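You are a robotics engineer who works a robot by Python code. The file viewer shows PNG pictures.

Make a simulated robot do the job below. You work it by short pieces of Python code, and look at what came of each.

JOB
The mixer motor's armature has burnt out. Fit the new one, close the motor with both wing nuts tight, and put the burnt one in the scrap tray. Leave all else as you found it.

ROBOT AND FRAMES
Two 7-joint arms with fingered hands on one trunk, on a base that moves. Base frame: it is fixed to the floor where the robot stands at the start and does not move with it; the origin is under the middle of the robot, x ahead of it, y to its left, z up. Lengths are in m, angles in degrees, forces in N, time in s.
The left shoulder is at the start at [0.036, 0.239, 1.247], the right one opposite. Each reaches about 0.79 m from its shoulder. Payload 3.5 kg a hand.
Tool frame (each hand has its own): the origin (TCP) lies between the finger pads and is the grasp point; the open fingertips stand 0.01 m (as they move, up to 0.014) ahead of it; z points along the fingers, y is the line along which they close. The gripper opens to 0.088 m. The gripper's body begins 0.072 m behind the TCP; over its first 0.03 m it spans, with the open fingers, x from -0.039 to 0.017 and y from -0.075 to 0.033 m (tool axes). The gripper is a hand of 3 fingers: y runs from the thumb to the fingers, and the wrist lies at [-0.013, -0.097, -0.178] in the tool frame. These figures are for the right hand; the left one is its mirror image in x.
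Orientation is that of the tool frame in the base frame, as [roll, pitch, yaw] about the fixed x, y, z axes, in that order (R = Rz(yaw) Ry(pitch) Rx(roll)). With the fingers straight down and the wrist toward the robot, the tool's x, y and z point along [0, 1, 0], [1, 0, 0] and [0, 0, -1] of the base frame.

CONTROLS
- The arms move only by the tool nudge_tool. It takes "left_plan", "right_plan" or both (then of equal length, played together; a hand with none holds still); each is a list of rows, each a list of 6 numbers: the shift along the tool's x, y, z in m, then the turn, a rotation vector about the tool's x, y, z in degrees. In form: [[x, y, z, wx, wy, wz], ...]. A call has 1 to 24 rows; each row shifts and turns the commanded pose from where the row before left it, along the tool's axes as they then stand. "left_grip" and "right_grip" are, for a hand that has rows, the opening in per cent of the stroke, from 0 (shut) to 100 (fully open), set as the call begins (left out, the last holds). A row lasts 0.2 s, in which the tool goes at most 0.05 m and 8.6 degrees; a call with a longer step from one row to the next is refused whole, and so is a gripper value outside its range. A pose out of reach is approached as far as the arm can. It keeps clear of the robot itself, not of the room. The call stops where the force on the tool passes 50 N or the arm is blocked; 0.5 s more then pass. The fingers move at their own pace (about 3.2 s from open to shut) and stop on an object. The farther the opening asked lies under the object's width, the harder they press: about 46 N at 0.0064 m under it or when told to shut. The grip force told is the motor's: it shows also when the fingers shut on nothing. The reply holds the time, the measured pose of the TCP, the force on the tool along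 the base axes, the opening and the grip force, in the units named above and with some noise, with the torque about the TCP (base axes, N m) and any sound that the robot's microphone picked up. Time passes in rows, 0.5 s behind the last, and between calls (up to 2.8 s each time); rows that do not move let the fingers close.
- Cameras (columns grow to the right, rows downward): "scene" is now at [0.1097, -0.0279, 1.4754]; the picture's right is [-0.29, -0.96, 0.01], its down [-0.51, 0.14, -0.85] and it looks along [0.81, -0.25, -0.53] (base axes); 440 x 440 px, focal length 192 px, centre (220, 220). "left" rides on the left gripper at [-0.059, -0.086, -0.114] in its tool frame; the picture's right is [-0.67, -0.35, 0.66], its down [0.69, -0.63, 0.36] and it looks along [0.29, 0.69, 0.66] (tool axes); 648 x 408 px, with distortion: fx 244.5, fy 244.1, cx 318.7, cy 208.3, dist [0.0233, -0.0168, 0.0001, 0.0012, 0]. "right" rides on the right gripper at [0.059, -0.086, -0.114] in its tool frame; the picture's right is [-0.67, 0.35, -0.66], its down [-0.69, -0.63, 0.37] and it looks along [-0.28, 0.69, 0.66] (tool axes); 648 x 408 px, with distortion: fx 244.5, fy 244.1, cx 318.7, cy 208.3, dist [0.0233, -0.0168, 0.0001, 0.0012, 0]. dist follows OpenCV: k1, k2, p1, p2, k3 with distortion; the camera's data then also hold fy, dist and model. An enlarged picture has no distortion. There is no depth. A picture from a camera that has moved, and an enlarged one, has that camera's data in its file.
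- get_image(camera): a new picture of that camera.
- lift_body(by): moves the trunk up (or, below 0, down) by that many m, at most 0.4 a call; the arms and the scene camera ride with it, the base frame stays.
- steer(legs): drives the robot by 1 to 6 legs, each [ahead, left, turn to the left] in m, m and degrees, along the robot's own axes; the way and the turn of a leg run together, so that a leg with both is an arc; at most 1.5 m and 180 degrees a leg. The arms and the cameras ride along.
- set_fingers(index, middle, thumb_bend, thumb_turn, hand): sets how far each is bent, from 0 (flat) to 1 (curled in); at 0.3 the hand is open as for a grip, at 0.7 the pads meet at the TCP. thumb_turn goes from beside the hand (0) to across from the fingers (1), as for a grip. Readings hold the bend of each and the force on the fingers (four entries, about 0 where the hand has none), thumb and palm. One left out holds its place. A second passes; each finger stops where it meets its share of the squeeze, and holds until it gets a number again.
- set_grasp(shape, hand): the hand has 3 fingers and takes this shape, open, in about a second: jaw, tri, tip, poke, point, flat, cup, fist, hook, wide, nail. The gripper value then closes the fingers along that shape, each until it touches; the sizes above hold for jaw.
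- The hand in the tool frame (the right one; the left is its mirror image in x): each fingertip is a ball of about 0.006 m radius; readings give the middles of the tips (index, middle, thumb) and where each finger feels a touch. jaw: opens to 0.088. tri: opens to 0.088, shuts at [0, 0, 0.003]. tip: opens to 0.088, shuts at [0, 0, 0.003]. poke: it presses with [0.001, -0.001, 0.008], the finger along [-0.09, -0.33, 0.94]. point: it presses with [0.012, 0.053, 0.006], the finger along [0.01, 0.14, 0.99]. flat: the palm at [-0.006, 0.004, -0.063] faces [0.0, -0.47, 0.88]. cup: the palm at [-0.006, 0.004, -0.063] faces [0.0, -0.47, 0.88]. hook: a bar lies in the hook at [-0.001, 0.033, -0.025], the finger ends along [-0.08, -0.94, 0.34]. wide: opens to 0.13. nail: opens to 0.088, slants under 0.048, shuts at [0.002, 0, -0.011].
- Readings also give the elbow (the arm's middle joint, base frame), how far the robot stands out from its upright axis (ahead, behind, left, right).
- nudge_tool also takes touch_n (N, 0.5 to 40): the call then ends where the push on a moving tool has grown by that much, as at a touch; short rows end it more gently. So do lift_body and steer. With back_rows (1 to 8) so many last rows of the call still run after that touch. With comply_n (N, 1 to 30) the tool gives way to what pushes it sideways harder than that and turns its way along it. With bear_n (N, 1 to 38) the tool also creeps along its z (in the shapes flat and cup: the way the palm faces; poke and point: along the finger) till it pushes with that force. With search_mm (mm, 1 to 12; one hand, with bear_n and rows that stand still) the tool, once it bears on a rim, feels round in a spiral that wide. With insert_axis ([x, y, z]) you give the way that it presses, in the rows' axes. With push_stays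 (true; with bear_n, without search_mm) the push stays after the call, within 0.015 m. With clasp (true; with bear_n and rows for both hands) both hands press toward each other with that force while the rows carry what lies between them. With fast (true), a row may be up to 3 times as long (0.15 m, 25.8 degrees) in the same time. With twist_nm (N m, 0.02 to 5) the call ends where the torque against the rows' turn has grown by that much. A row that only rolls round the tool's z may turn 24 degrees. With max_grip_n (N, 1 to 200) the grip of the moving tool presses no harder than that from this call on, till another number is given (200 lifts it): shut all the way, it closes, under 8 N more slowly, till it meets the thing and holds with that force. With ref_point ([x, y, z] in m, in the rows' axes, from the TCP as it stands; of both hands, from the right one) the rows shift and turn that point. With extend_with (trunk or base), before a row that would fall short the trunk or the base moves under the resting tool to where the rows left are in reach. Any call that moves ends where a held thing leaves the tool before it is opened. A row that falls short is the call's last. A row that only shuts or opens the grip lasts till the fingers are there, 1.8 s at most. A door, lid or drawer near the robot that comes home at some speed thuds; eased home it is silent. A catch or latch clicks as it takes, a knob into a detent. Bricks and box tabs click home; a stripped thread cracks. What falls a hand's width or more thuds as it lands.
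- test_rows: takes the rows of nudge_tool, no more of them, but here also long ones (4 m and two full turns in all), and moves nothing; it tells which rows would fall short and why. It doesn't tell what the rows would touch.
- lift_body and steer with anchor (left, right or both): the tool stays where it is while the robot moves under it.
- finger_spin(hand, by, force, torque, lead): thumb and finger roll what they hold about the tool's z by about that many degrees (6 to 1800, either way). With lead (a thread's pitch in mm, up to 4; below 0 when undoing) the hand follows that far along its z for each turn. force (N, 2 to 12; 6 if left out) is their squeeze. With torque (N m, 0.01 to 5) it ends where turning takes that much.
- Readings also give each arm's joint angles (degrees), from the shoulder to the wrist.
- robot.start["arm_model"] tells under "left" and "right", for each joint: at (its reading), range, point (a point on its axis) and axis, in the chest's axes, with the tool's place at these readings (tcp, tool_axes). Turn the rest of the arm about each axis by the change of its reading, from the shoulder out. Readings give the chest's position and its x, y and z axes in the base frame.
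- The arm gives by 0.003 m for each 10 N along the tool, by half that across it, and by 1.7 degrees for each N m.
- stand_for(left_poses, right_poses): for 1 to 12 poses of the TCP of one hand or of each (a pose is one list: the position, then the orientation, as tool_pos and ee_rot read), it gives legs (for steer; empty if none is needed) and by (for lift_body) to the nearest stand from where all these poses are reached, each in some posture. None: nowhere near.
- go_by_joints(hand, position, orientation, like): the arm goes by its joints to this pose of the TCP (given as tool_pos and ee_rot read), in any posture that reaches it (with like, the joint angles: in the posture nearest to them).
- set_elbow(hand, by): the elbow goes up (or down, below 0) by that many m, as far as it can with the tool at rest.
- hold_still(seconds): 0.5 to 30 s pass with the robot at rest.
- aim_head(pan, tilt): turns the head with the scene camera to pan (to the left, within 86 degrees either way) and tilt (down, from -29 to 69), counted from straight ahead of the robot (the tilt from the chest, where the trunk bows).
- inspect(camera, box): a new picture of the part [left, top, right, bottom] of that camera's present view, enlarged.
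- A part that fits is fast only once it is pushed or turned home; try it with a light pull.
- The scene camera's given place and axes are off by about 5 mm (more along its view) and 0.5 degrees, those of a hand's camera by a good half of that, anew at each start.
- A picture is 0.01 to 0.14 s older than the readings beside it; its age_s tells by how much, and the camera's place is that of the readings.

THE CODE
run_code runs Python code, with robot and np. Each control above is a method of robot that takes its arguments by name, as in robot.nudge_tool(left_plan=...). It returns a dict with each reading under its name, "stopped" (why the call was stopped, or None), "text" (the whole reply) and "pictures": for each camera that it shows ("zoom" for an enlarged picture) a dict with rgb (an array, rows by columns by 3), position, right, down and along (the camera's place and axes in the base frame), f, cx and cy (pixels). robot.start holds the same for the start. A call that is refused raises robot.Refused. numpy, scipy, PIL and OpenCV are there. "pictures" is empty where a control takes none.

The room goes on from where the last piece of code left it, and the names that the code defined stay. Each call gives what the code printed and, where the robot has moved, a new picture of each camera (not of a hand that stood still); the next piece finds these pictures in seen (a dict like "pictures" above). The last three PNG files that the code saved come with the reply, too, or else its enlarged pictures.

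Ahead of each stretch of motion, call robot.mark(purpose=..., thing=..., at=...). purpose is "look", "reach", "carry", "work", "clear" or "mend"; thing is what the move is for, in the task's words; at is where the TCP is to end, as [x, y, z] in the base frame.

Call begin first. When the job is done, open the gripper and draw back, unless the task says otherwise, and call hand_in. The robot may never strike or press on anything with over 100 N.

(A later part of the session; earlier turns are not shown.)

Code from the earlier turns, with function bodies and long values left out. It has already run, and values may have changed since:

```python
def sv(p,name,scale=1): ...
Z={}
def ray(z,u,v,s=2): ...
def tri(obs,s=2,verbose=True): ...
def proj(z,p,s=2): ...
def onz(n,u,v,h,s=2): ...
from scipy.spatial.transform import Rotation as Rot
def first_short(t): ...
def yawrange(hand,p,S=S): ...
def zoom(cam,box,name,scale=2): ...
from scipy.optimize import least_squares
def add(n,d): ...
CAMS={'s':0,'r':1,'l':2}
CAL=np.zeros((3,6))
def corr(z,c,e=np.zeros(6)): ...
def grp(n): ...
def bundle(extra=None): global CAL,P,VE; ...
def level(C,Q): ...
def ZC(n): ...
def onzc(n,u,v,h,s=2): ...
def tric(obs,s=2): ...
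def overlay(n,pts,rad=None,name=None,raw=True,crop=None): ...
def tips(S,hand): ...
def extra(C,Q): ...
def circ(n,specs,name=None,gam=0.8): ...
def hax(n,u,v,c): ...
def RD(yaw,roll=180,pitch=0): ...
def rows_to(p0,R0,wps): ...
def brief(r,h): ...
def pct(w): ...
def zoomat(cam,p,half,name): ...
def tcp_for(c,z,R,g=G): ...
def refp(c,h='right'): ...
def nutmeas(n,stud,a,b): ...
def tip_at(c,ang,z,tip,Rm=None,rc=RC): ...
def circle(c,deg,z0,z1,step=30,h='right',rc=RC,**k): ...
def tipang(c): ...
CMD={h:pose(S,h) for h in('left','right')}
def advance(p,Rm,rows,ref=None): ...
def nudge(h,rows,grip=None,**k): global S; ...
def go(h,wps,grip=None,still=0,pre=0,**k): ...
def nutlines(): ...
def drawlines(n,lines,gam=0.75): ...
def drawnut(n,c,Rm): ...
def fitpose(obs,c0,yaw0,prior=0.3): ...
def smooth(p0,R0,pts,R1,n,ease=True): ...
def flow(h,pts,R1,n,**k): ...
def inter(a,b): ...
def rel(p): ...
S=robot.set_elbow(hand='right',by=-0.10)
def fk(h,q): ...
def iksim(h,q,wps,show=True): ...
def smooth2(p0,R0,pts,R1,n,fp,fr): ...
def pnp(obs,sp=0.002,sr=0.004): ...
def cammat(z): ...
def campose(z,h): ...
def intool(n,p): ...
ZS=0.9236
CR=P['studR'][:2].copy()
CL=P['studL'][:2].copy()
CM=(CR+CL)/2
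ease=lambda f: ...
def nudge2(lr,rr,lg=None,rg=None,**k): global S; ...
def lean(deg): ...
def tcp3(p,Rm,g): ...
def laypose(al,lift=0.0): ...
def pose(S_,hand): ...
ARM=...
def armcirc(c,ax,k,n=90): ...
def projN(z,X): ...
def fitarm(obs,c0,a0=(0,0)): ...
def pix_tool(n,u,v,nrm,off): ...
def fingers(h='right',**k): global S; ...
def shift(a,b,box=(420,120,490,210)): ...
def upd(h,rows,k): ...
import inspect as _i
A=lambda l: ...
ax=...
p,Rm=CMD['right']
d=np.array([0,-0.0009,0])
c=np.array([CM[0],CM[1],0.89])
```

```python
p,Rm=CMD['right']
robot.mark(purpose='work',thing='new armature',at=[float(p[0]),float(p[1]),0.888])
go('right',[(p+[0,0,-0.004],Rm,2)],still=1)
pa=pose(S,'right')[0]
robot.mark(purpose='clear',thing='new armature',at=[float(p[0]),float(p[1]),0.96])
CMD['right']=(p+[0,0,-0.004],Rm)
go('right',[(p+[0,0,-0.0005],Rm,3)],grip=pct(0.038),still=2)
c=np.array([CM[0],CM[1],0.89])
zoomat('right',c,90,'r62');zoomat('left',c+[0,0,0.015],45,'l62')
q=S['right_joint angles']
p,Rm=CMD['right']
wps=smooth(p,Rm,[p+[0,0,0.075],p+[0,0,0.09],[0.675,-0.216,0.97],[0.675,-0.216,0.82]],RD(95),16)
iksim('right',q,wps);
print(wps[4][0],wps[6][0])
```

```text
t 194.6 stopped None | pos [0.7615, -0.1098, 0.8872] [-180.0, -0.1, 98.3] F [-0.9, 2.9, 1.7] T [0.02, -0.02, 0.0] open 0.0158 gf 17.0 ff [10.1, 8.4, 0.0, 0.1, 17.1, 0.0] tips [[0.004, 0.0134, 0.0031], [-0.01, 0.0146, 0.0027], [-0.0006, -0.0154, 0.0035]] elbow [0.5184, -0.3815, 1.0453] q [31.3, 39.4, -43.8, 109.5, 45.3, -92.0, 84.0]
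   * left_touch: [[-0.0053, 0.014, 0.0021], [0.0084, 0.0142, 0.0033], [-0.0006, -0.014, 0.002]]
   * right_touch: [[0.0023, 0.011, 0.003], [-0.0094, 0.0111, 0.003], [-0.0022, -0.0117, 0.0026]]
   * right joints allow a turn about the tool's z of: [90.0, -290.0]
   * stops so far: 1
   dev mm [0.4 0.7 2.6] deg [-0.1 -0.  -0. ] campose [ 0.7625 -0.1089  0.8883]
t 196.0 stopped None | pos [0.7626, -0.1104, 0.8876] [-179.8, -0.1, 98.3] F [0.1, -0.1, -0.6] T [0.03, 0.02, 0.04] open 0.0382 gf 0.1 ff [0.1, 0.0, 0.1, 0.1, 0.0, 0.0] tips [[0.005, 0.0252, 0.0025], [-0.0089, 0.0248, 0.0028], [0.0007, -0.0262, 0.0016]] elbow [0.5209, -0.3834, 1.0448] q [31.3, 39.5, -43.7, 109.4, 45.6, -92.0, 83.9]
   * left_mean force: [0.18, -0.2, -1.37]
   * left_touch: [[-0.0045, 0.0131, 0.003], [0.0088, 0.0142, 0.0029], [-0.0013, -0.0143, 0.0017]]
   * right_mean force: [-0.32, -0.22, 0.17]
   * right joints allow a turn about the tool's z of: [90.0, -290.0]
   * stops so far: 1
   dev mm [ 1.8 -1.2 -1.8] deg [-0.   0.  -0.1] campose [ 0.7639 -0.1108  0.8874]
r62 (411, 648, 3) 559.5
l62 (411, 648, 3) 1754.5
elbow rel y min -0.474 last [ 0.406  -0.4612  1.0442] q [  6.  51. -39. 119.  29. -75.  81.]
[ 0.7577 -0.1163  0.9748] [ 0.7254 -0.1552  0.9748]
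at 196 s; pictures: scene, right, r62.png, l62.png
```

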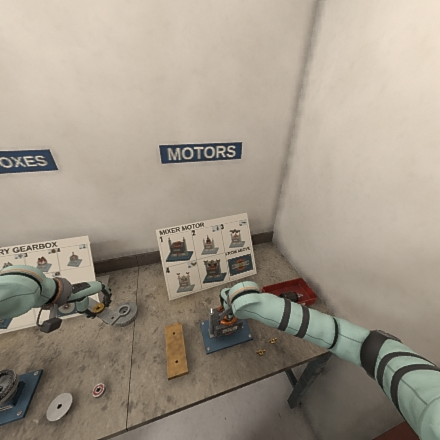

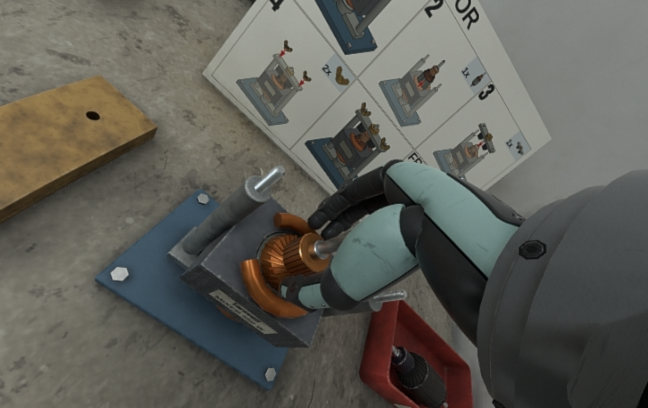

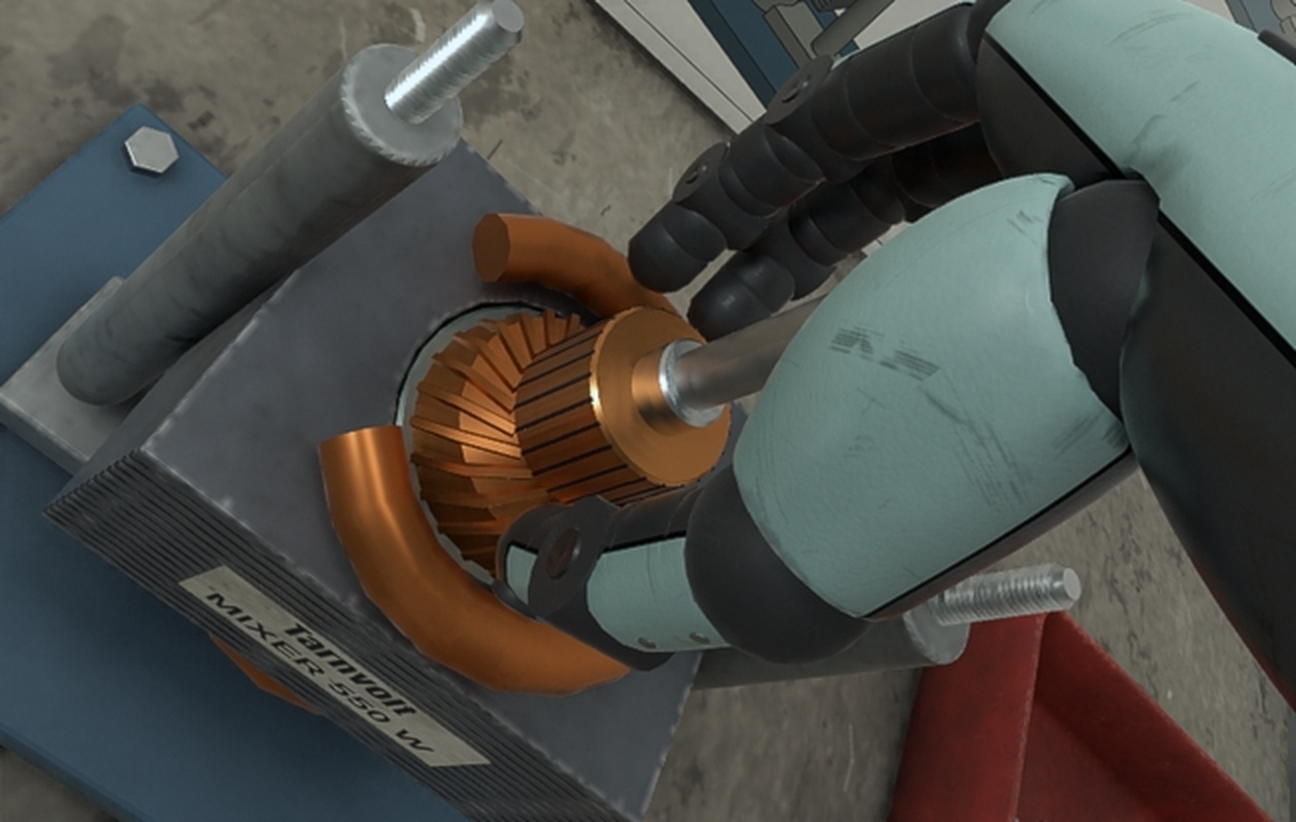

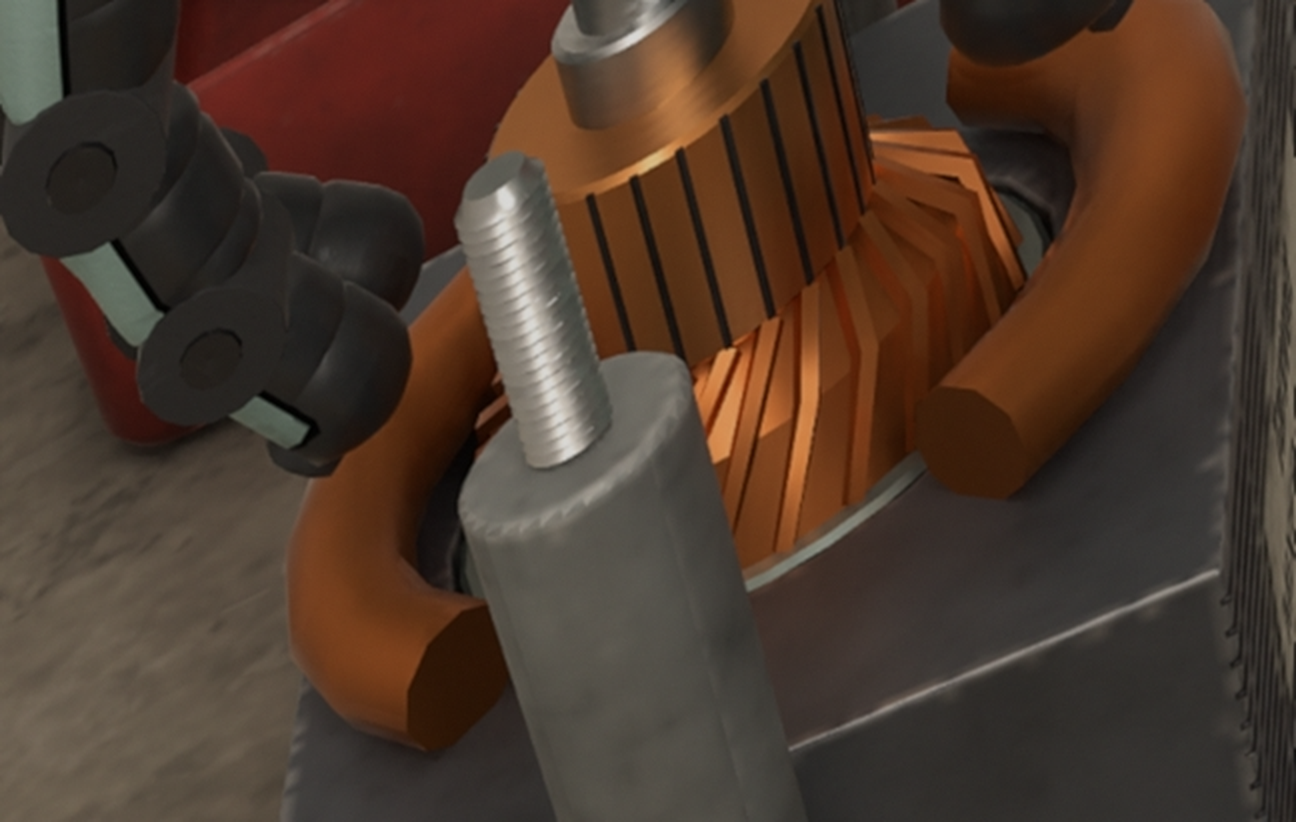

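```python
p,Rm=CMD['right']
go('right',[(p+[0,0,0.012],Rm,1),(p+[0,0,0.06],Rm,2),(p+[0,0,0.075],Rm,1)])
S=robot.set_elbow(hand='right',by=-0.09);brief(S,'right');CMD['right']=pose(S,'right')
q=S['right_joint angles']
p,Rm=CMD['right']
wps=smooth(p,Rm,[[0.70,-0.17,0.97],[0.675,-0.216,0.90],[0.675,-0.216,0.82]],RD(95),16)
o=iksim('right',q,wps+[(np.array([0.675,-0.216,0.77]),RD(95),1)]);
o=iksim('right',q,wps+[(np.array([0.7034,-0.2684,0.77]),RD(99),1)]);
c=np.array([CM[0],CM[1],0.90])
zoomat('right',c,60,'r63');zoomat('left',c+[0,0,0.015],45,'l63');zoomat('scene',c,30,'s63')
```

```text
t 197.2 stopped None | pos [0.762, -0.11, 0.9625] [-179.9, -0.1, 98.3] F [-0.5, -0.2, -0.1] T [-0.01, 0.04, 0.02] open 0.0386 gf 0.0 ff [0.0, 0.0, 0.1, 0.0, 0.0, 0.0] tips [[0.005, 0.0252, 0.0025], [-0.0089, 0.0248, 0.0028], [0.0007, -0.0262, 0.0016]] elbow [0.5427, -0.3853, 1.0683] q [36.0, 41.2, -37.9, 117.1, 59.2, -106.9, 89.1]
   * left_touch: [[-0.0049, 0.0142, 0.0032], [0.0097, 0.0139, 0.0026], [0.0003, -0.0141, 0.0016]]
   * right joints allow a turn about the tool's z of: [70.0, -300.0]
   * stops so far: 1
   dev mm [-1.2 -2.   0.1] deg [-0.1 -0.1 -0. ] campose [ 0.7616 -0.1121  0.9636]
t 198.3 stopped None | pos [0.7615, -0.1098, 0.963] [180.0, -0.1, 98.4] F [0.2, -0.8, 0.8] T [0.01, -0.01, 0.0] open 0.0386 gf 0.0 ff [0.1, 0.0, 0.1, 0.1, 0.1, 0.1] tips [[0.005, 0.0252, 0.0025], [-0.0089, 0.0248, 0.0028], [0.0007, -0.0262, 0.0016]] elbow [0.4731, -0.2824, 0.9748] q [23.1, 13.2, -14.0, 116.4, 45.7, -119.1, 64.1]
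   * left_touch: [[-0.0045, 0.0138, 0.0034], [0.0094, 0.0141, 0.0029], [-0.0006, -0.0137, 0.002]]
   * stops so far: 1
elbow rel y min -0.357 last [ 0.3233 -0.3656  0.9663] q [ -7.  24. -17. 109.  22. -68.  47.]
elbow rel y min -0.393 last [ 0.3466 -0.4047  0.9868] q [ -4.  33. -14. 103.  34. -61.  37.]
r63 (411, 648, 3) 839.6
l63 (411, 648, 3) 1756.3
s63 (440, 440, 3) 1407.2
at 198 s; pictures: scene, right, r63.png, l63.png, s63.png
```

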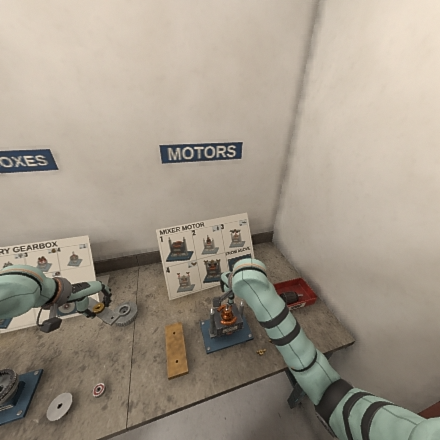

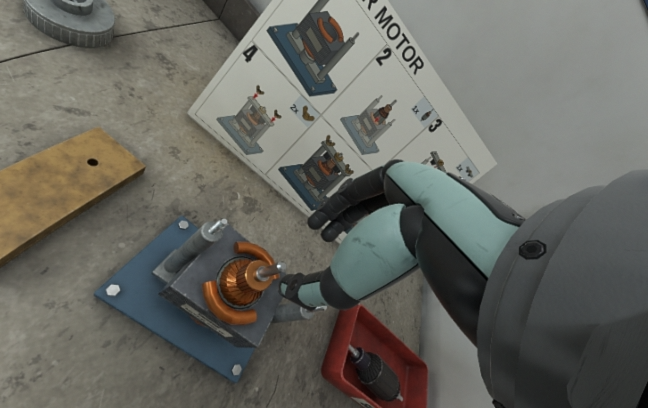

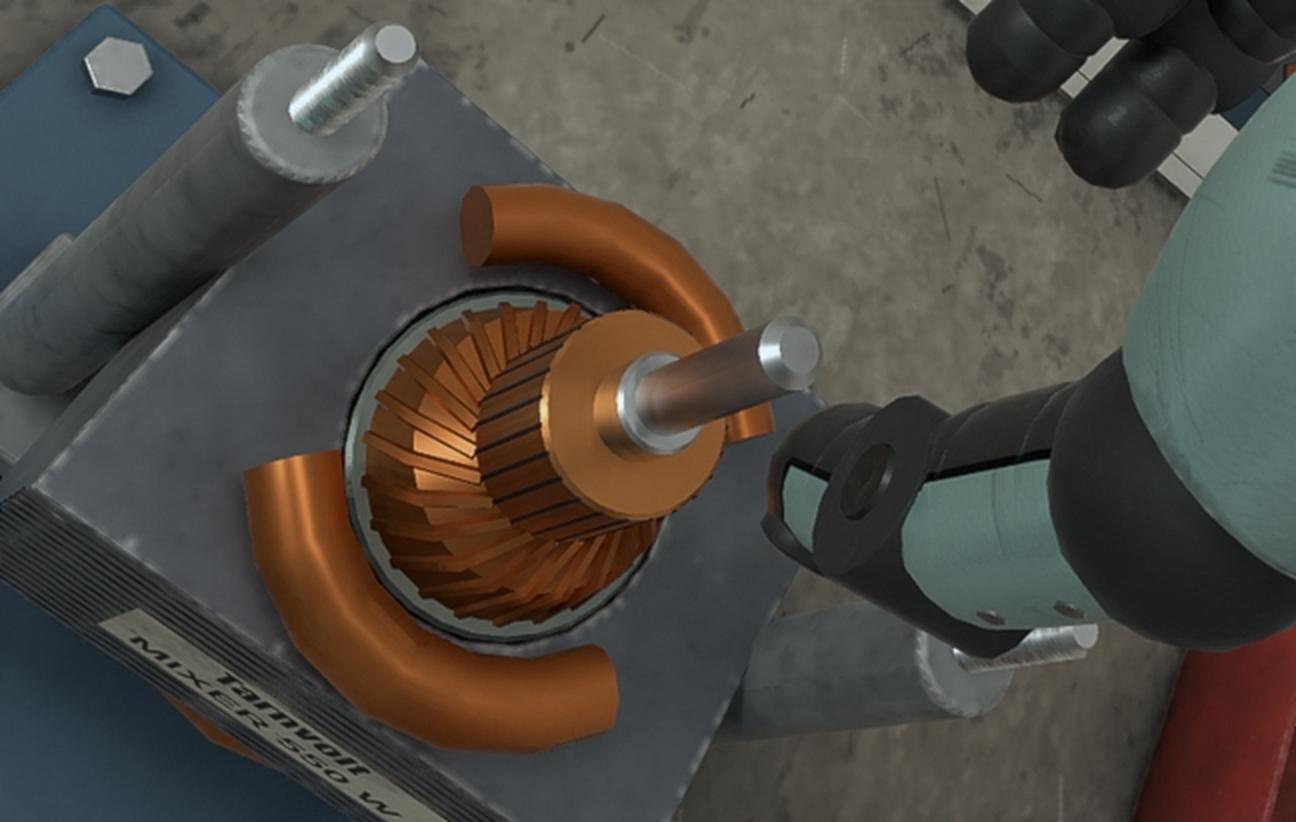

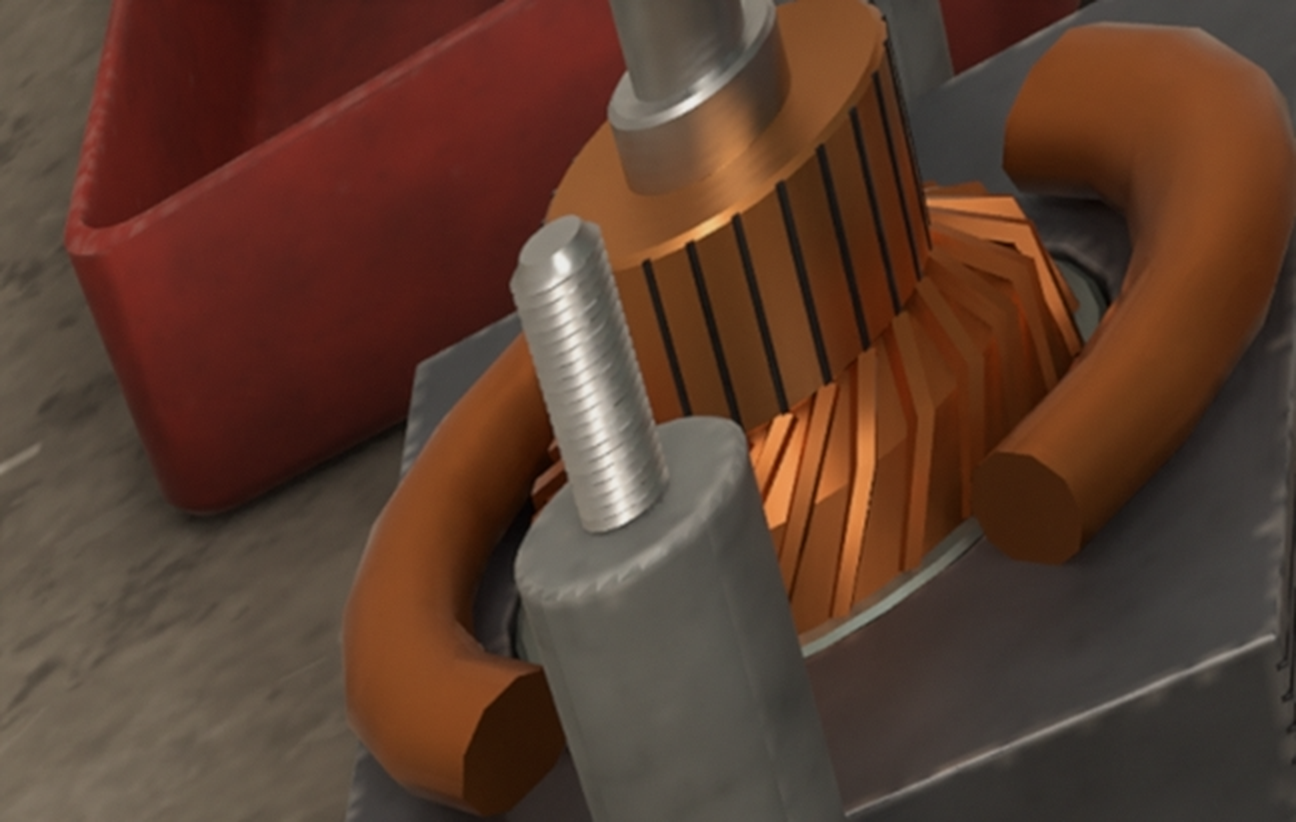

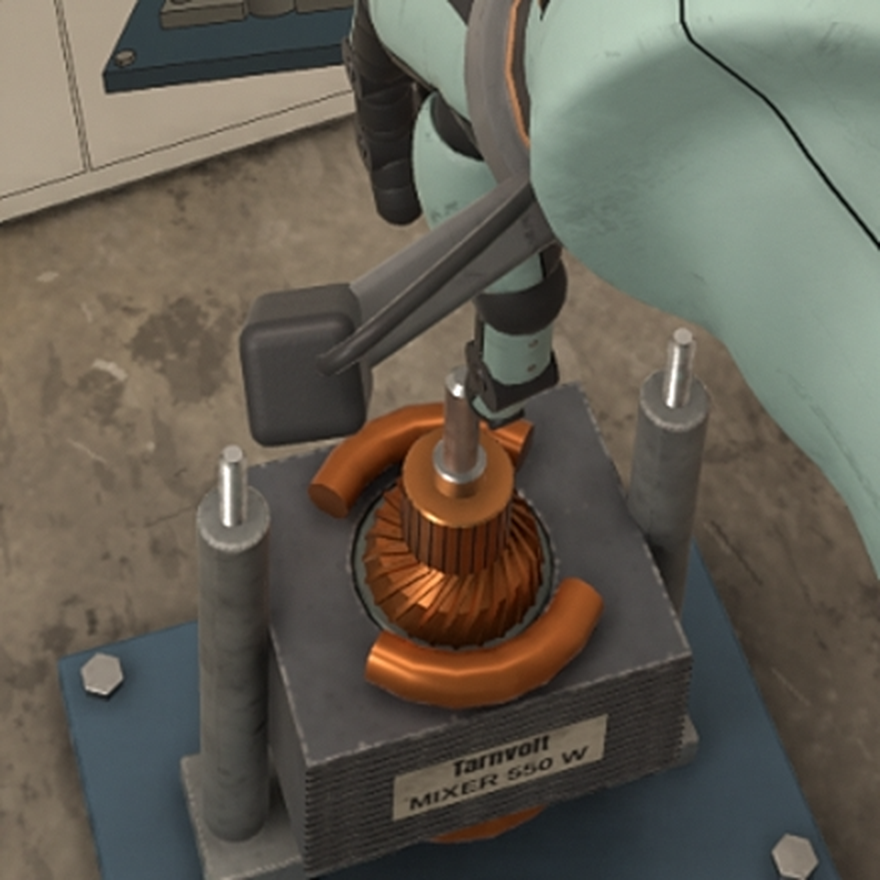

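```python
print(pnp([('studL','r63',(396,44)),('boltBL','r63',(120,65)),('statFL','r63',(32,487))]))
print(pnp([('studL','s63',(232,454)),('studR','s63',(683,336)),('statFL','s63',(307,764)),('statFR','s63',(691,653)),('boltBL','s63',(102,673)),('boltFR','s63',(796,855))]))
print(tric([('r63',799,350),('s63',462,378)]), onzc('r63',799,350,0.9303))
zoom('left',[255,160,435,340],'l64')
print(shift('l33','l64',box=(390,60,450,110)),shift('l33','l64',box=(230,180,290,230)))
pb,Rb=campose(Z['l32'],'left');print(pb,Rot.from_matrix(Rb).as_euler('xyz',degrees=True))
print(campose(Z['l33'],'left')[0])
sv(Z['l33'],'l33.png',2);sv(Z['l32'],'l32.png',2)
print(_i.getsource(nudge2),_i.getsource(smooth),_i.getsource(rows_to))
```

```text
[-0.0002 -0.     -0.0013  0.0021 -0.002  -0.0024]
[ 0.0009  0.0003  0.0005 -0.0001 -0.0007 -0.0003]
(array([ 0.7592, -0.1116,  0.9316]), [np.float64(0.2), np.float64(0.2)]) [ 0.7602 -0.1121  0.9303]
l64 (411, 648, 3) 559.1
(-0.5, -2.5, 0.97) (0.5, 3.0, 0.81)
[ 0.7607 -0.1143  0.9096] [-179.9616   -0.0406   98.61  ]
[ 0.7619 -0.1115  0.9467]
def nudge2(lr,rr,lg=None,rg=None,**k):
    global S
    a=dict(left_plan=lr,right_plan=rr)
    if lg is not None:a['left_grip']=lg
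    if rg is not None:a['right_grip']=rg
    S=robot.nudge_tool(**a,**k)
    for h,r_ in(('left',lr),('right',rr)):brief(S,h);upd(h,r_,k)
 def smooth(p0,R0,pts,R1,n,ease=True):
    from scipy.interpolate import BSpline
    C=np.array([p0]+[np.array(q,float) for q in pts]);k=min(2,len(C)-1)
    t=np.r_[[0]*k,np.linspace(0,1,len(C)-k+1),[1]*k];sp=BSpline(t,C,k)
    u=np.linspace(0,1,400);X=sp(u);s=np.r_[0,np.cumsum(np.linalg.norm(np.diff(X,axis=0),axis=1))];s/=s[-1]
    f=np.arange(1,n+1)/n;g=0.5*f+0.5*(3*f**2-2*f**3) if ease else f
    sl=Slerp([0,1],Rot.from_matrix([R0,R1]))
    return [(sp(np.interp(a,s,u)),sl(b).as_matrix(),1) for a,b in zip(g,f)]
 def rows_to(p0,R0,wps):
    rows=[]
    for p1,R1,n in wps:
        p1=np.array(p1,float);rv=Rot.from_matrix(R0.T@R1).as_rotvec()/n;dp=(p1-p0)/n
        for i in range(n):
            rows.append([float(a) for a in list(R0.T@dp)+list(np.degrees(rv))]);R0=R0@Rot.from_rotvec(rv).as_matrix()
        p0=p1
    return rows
at 198 s; pictures: l64.png, l33.png, l32.png
```

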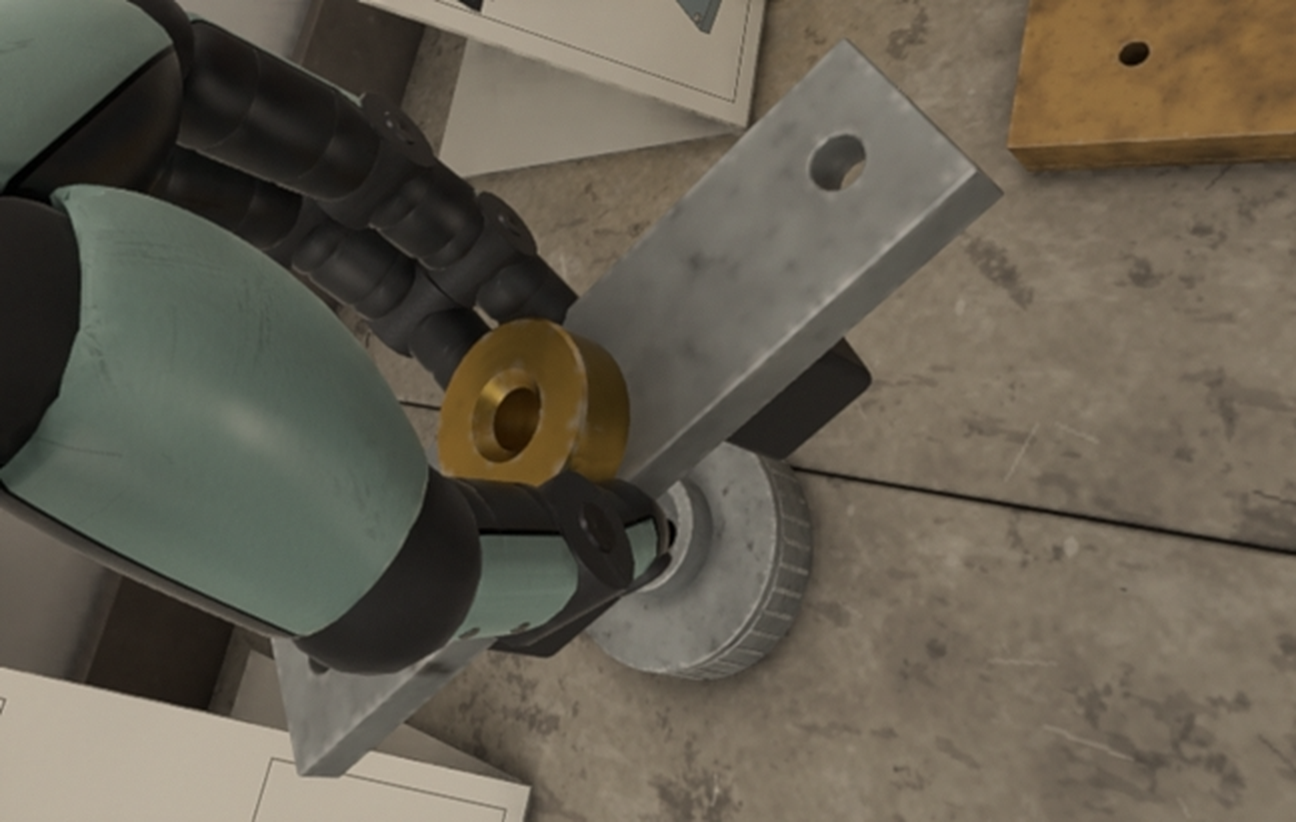

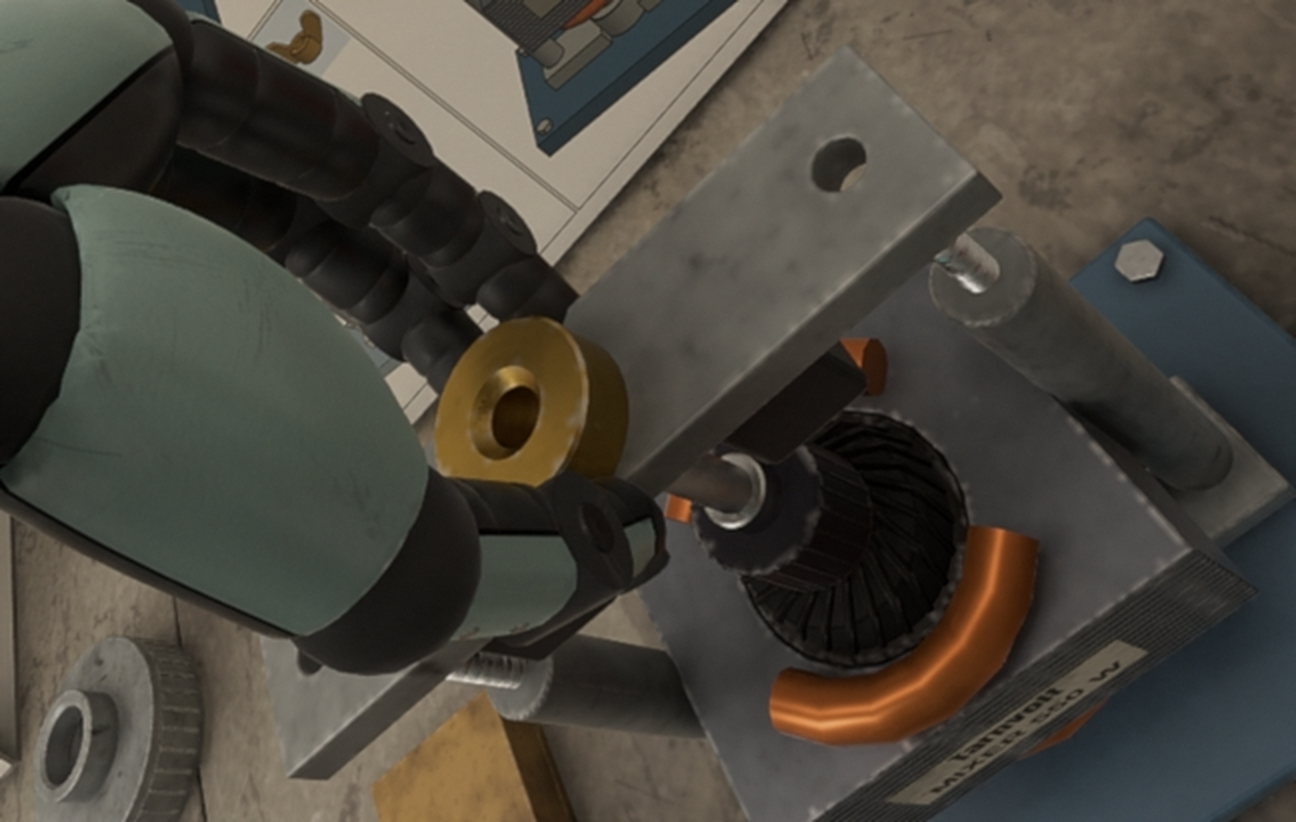

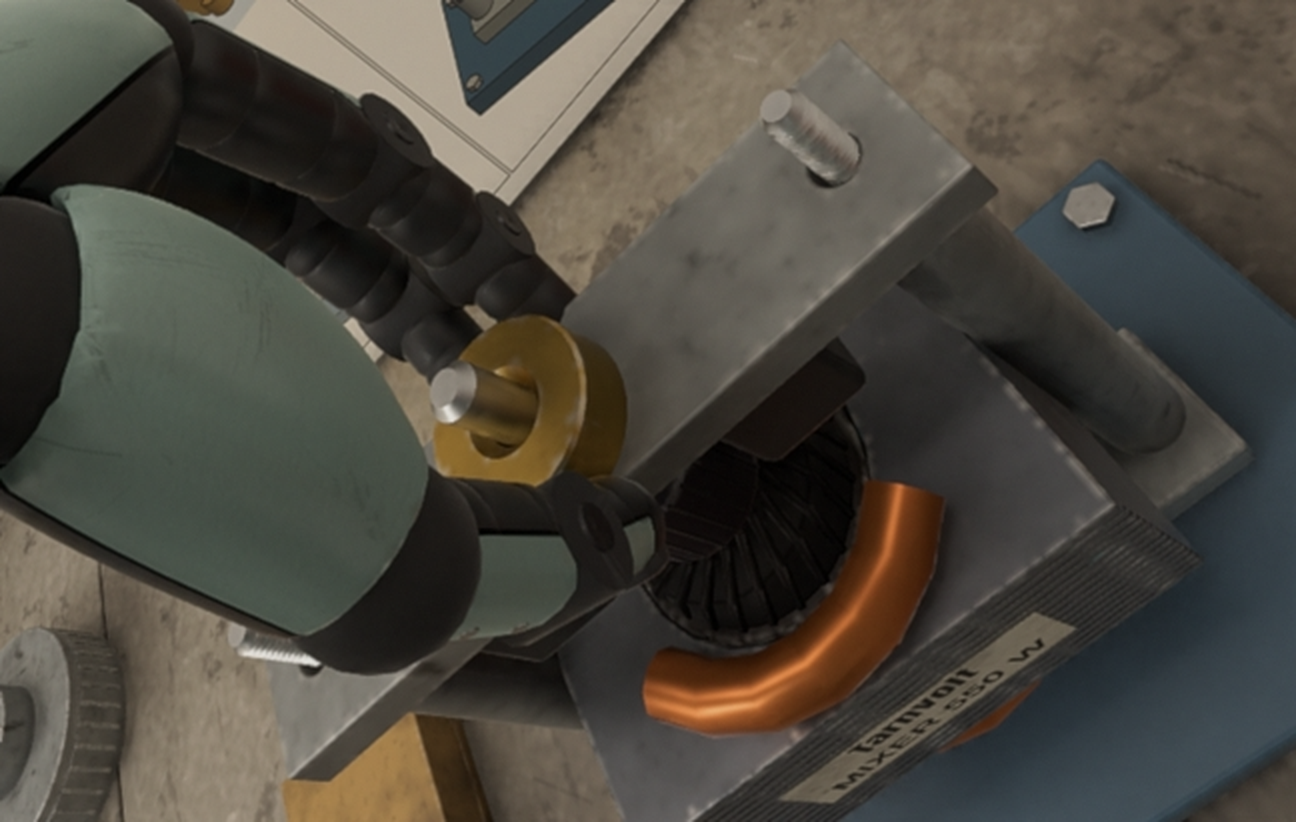

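```python
print(pnp([('studR','l32',(775,105)),('shaft','l32',(446,388)),('boltBR','l32',(1086,204)),('statFR','l32',(1113,503)),('studL','l32',(235,635))]))
ZT,ZB=0.9105,0.9033
BP={'BRt':onzc('l32',840,40,ZT),'FRt':onzc('l32',972,166,ZT),'FRb':onzc('l32',996,190,ZB),'FLt':onzc('l32',293,777,ZT),'FLb':onzc('l32',330,779,ZB),'hole':onzc('l32',834,160,ZT)}
hb,off=hax('l32',509,408,CM);print(hb,off);BP['bush']=onzc('l32',509,408,hb)
BP['brush']=onzc('l32',865,378,0.882)
for k,v in BP.items():print(k,v)
def bridgefit(n,obs):
    # bridge points in tool frame at l32 -> now
    pt,Rt=campose(Z[n],'left');z=corr(Z[n],CAL['left'] if 'left' in CAL else CAL[CAMS['l']])
    T={k:intool('l32',BP[k]) for k in obs}
    def f(x):
        Rx=Rot.from_rotvec(x[3:]).as_matrix()
        return np.concatenate([(proj(z,pt+Rt@(Rx@T[k]+x[:3]))-obs[k])/1.2 for k in obs]+[x[:3]/0.001,x[3:]/0.03])
    s=least_squares(f,np.zeros(6),x_scale=0.001);print('bridge shift in tool mm',(s.x[:3]*1000).round(2),'deg',np.degrees(s.x[3:]).round(2),'res',s.fun[:-6].round(1))
    return s.x
x64=bridgefit('l64',{'BRt':(846,40),'FRt':(977,169),'FRb':(1003,193),'FLt':(302,773),'FLb':(339,776),'hole':(837,163),'bush':(514,412),'brush':(872,378)})
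x33=bridgefit('l33',{'BRt':(846,45),'FRt':(977,172),'FRb':(1001,196),'FLt':(291,775),'FLb':(328,777),'hole':(839,165),'bush':(511,409),'brush':(867,382)})
print(intool('l32',[CM[0],CM[1],ZT]),intool('l32',[CR[0],CR[1],ZT]),intool('l32',[CL[0],CL[1],ZT]))
```

```text
[-0.0012 -0.0002  0.0011  0.0022  0.0009  0.0028]
0.9179 [ 0.0001 -0.0002]
BRt [ 0.7821 -0.172   0.9105]
FRt [ 0.7553 -0.176   0.9105]
FRb [ 0.7555 -0.176   0.9033]
FLt [ 0.7367 -0.054   0.9105]
FLb [ 0.7369 -0.0536  0.9033]
hole [ 0.7673 -0.1635  0.9105]
bush [ 0.7608 -0.1123  0.9179]
brush [ 0.7557 -0.1461  0.882 ]
bridge shift in tool mm [-0.32 -0.44  0.44] deg [-0.06 -1.14  0.81] res [-0.6 -0.2  0.1  0.7 -0.7  0.   0.2  0.9  0.3 -0.4  1.3 -0.6 -0.6 -1.1
 -0.2  0.7]
bridge shift in tool mm [-0.03 -0.12  0.31] deg [0.09 0.43 0.42] res [-0.  -0.4  0.2  0.2 -0.2  0.3  0.1 -0.1 -0.   0.2 -0.1 -0.4  0.1 -0.2
 -0.1  0.3]
[ 0.0014 -0.0012 -0.0006] [-0.0506 -0.0011 -0.0007] [ 0.0535 -0.0014 -0.0005]
at 198 s; pictures: none, as the robot has not moved
```

```python
def seatpose(x):
    Rx=Rot.from_rotvec(x[3:]).as_matrix()
    # tool pose at l32 in corrected world
    O=intool('l32',[CM[0],CM[1],ZT]);M=np.array([intool('l32',np.array([CM[0],CM[1],ZT])+e)-O for e in np.eye(3)]) # rows: world axes in tool
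    R32=M;Rn=R32@Rx.T
    return np.array([CM[0],CM[1],ZT])-Rn@(Rx@O+x[:3]),Rn
ps,Rs=seatpose(x64);print(ps,Rot.from_matrix(Rs).as_euler('xyz',degrees=True))
n=22
pl,Rl=CMD['left'];pr,Rr=CMD['right']
wl=smooth2(pl,Rl,[[0.75,0.05,1.0],ps+[0,0,0.075],ps+[0,0,0.06],ps+[0,0,0.036]],Rs,n,lambda f:ease(f),lambda f:ease(np.clip(f/0.8,0,1)))
RB=RD(95);nB=np.array([0.675,-0.216,0.7695])
wr=smooth2(pr,Rr,[[0.69,-0.19,0.975],[0.675,-0.216,0.90],[0.675,-0.216,0.812]],RB,n,lambda f:ease(np.clip(f/0.7,0,1)),lambda f:ease(np.clip(f/0.7,0,1)))
lr=rows_to(pl,Rl,wl);rr=rows_to(pr,Rr,wr)
for a,b in zip(wl,wr):print(a[0],b[0])
print(robot.test_rows(left_plan=lr,right_plan=rr)['text'])
```

```text
[ 0.7625 -0.113   0.9103] [-179.9113   -1.2203   99.2135]
[0.7402 0.2304 0.9998] [ 0.7556 -0.1175  0.9627]
[0.7408 0.2182 0.9998] [ 0.747  -0.127   0.9639]
[0.7416 0.2041 0.9998] [ 0.7369 -0.1383  0.9648]
[0.7425 0.1882 0.9997] [ 0.7254 -0.1512  0.9651]
[0.7435 0.1708 0.9996] [ 0.713  -0.1654  0.9639]
[0.7445 0.1521 0.9994] [ 0.7003 -0.1802  0.96  ]
[0.7457 0.1323 0.9992] [ 0.6885 -0.1946  0.951 ]
[0.7469 0.1116 0.9989] [ 0.6818 -0.2042  0.934 ]
[0.7482 0.0903 0.9984] [ 0.679  -0.209   0.9139]
[0.7495 0.0686 0.9979] [ 0.6773 -0.212   0.8939]
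[0.7509 0.0466 0.9972] [ 0.6762 -0.2139  0.8746]
[0.7523 0.0246 0.9963] [ 0.6756 -0.215   0.8567]
[0.7537 0.0029 0.9952] [ 0.6752 -0.2156  0.8406]
[ 0.7552 -0.0183  0.9937] [ 0.6751 -0.2159  0.8268]
[ 0.7568 -0.0389  0.992 ] [ 0.675  -0.216   0.8156]
[ 0.7583 -0.0586  0.99  ] [ 0.675 -0.216  0.812]
[ 0.7597 -0.0771  0.9877] [ 0.675 -0.216  0.812]
[ 0.761  -0.0943  0.985 ] [ 0.675 -0.216  0.812]
[ 0.7622 -0.1096  0.9809] [ 0.675 -0.216  0.812]
[ 0.7625 -0.113   0.9685] [ 0.675 -0.216  0.812]
[ 0.7625 -0.113   0.9563] [ 0.675 -0.216  0.812]
[ 0.7625 -0.113   0.9463] [ 0.675 -0.216  0.812]
every row is in reach
left fingertips at the last pose, as now bent (base frame): [[0.781, -0.115, 0.944], [0.78, -0.101, 0.944], [0.746, -0.116, 0.945]]
right fingertips at the last pose, as now bent (base frame): [[0.699, -0.209, 0.81], [0.7, -0.223, 0.81], [0.649, -0.219, 0.811]]
at 198 s; pictures: scene
```

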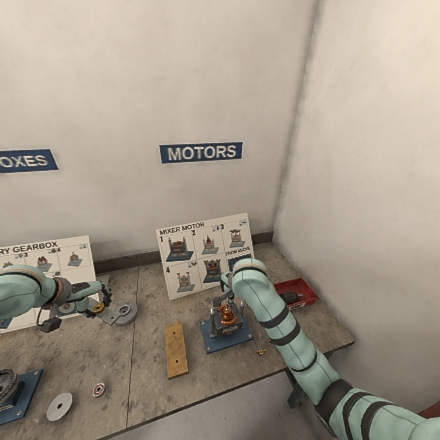

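```python
robot.mark(purpose='carry',thing='motor bridge',at=[float(v) for v in ps])
nudge2(lr,rr,rg=pct(0.02))
zoom('left',[255,160,435,340],'l65');zoom('right',[270,0,450,130],'r65');zoomat('scene',[CM[0],CM[1],0.915],30,'s65')
```

```text
t 203.8 stopped None | pos [0.7639, -0.1136, 0.947] [180.0, -0.9, 99.5] F [-1.2, 0.0, -1.7] T [0.0, 0.04, 0.04] open 0.0216 gf 17.6 ff [10.8, 5.8, 0.1, 0.0, 16.6, 0.0] tips [[-0.005, 0.0167, 0.0037], [0.0087, 0.0175, 0.0036], [-0.0004, -0.0181, 0.0031]] elbow [0.5704, 0.1401, 1.1942] q [86.1, -2.9, -85.1, 63.8, 72.6, -92.6, 121.8]
   * left_touch: [[-0.0058, 0.0136, 0.0034], [0.0088, 0.0134, 0.0031], [0.0006, -0.0144, 0.0031]]
   * left joints allow a turn about the tool's z of: [110.0, -20.0]
   * right joints allow a turn about the tool's z of: [50.0, -190.0]
   * stops so far: 1
   dev mm [ 2.9 -0.6 -0.5] deg [-0.1 -0.3 -0.3] campose [ 0.7654 -0.1136  0.9458]
t 203.8 stopped None | pos [0.6747, -0.2172, 0.8119] [179.9, -0.4, 95.0] F [0.9, 0.5, -0.6] T [0.0, -0.03, 0.0] open 0.0192 gf 0.0 ff [0.0, 0.0, 0.0, 0.0, 0.0, 0.0] tips [[0.0056, 0.0157, 0.0044], [-0.0082, 0.0159, 0.004], [0.0, -0.016, 0.0024]] elbow [0.3174, -0.3613, 0.9661] q [-7.5, 22.8, -13.5, 117.1, 27.4, -78.2, 46.8]
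   * left_touch: [[-0.0058, 0.0136, 0.0034], [0.0088, 0.0134, 0.0031], [0.0006, -0.0144, 0.0031]]
   * left joints allow a turn about the tool's z of: [110.0, -20.0]
   * right joints allow a turn about the tool's z of: [50.0, -190.0]
   * stops so far: 1
   dev mm [-0.1 -1.3  0.7] deg [-0.1  0.3  0.1] campose [ 0.6749 -0.2173  0.8127]
l65 (411, 648, 3) 559.1
r65 (411, 648, 3) 776.2
s65 (440, 440, 3) 1407.2
at 204 s; pictures: scene, right, left, l65.png, r65.png, s65.png
```

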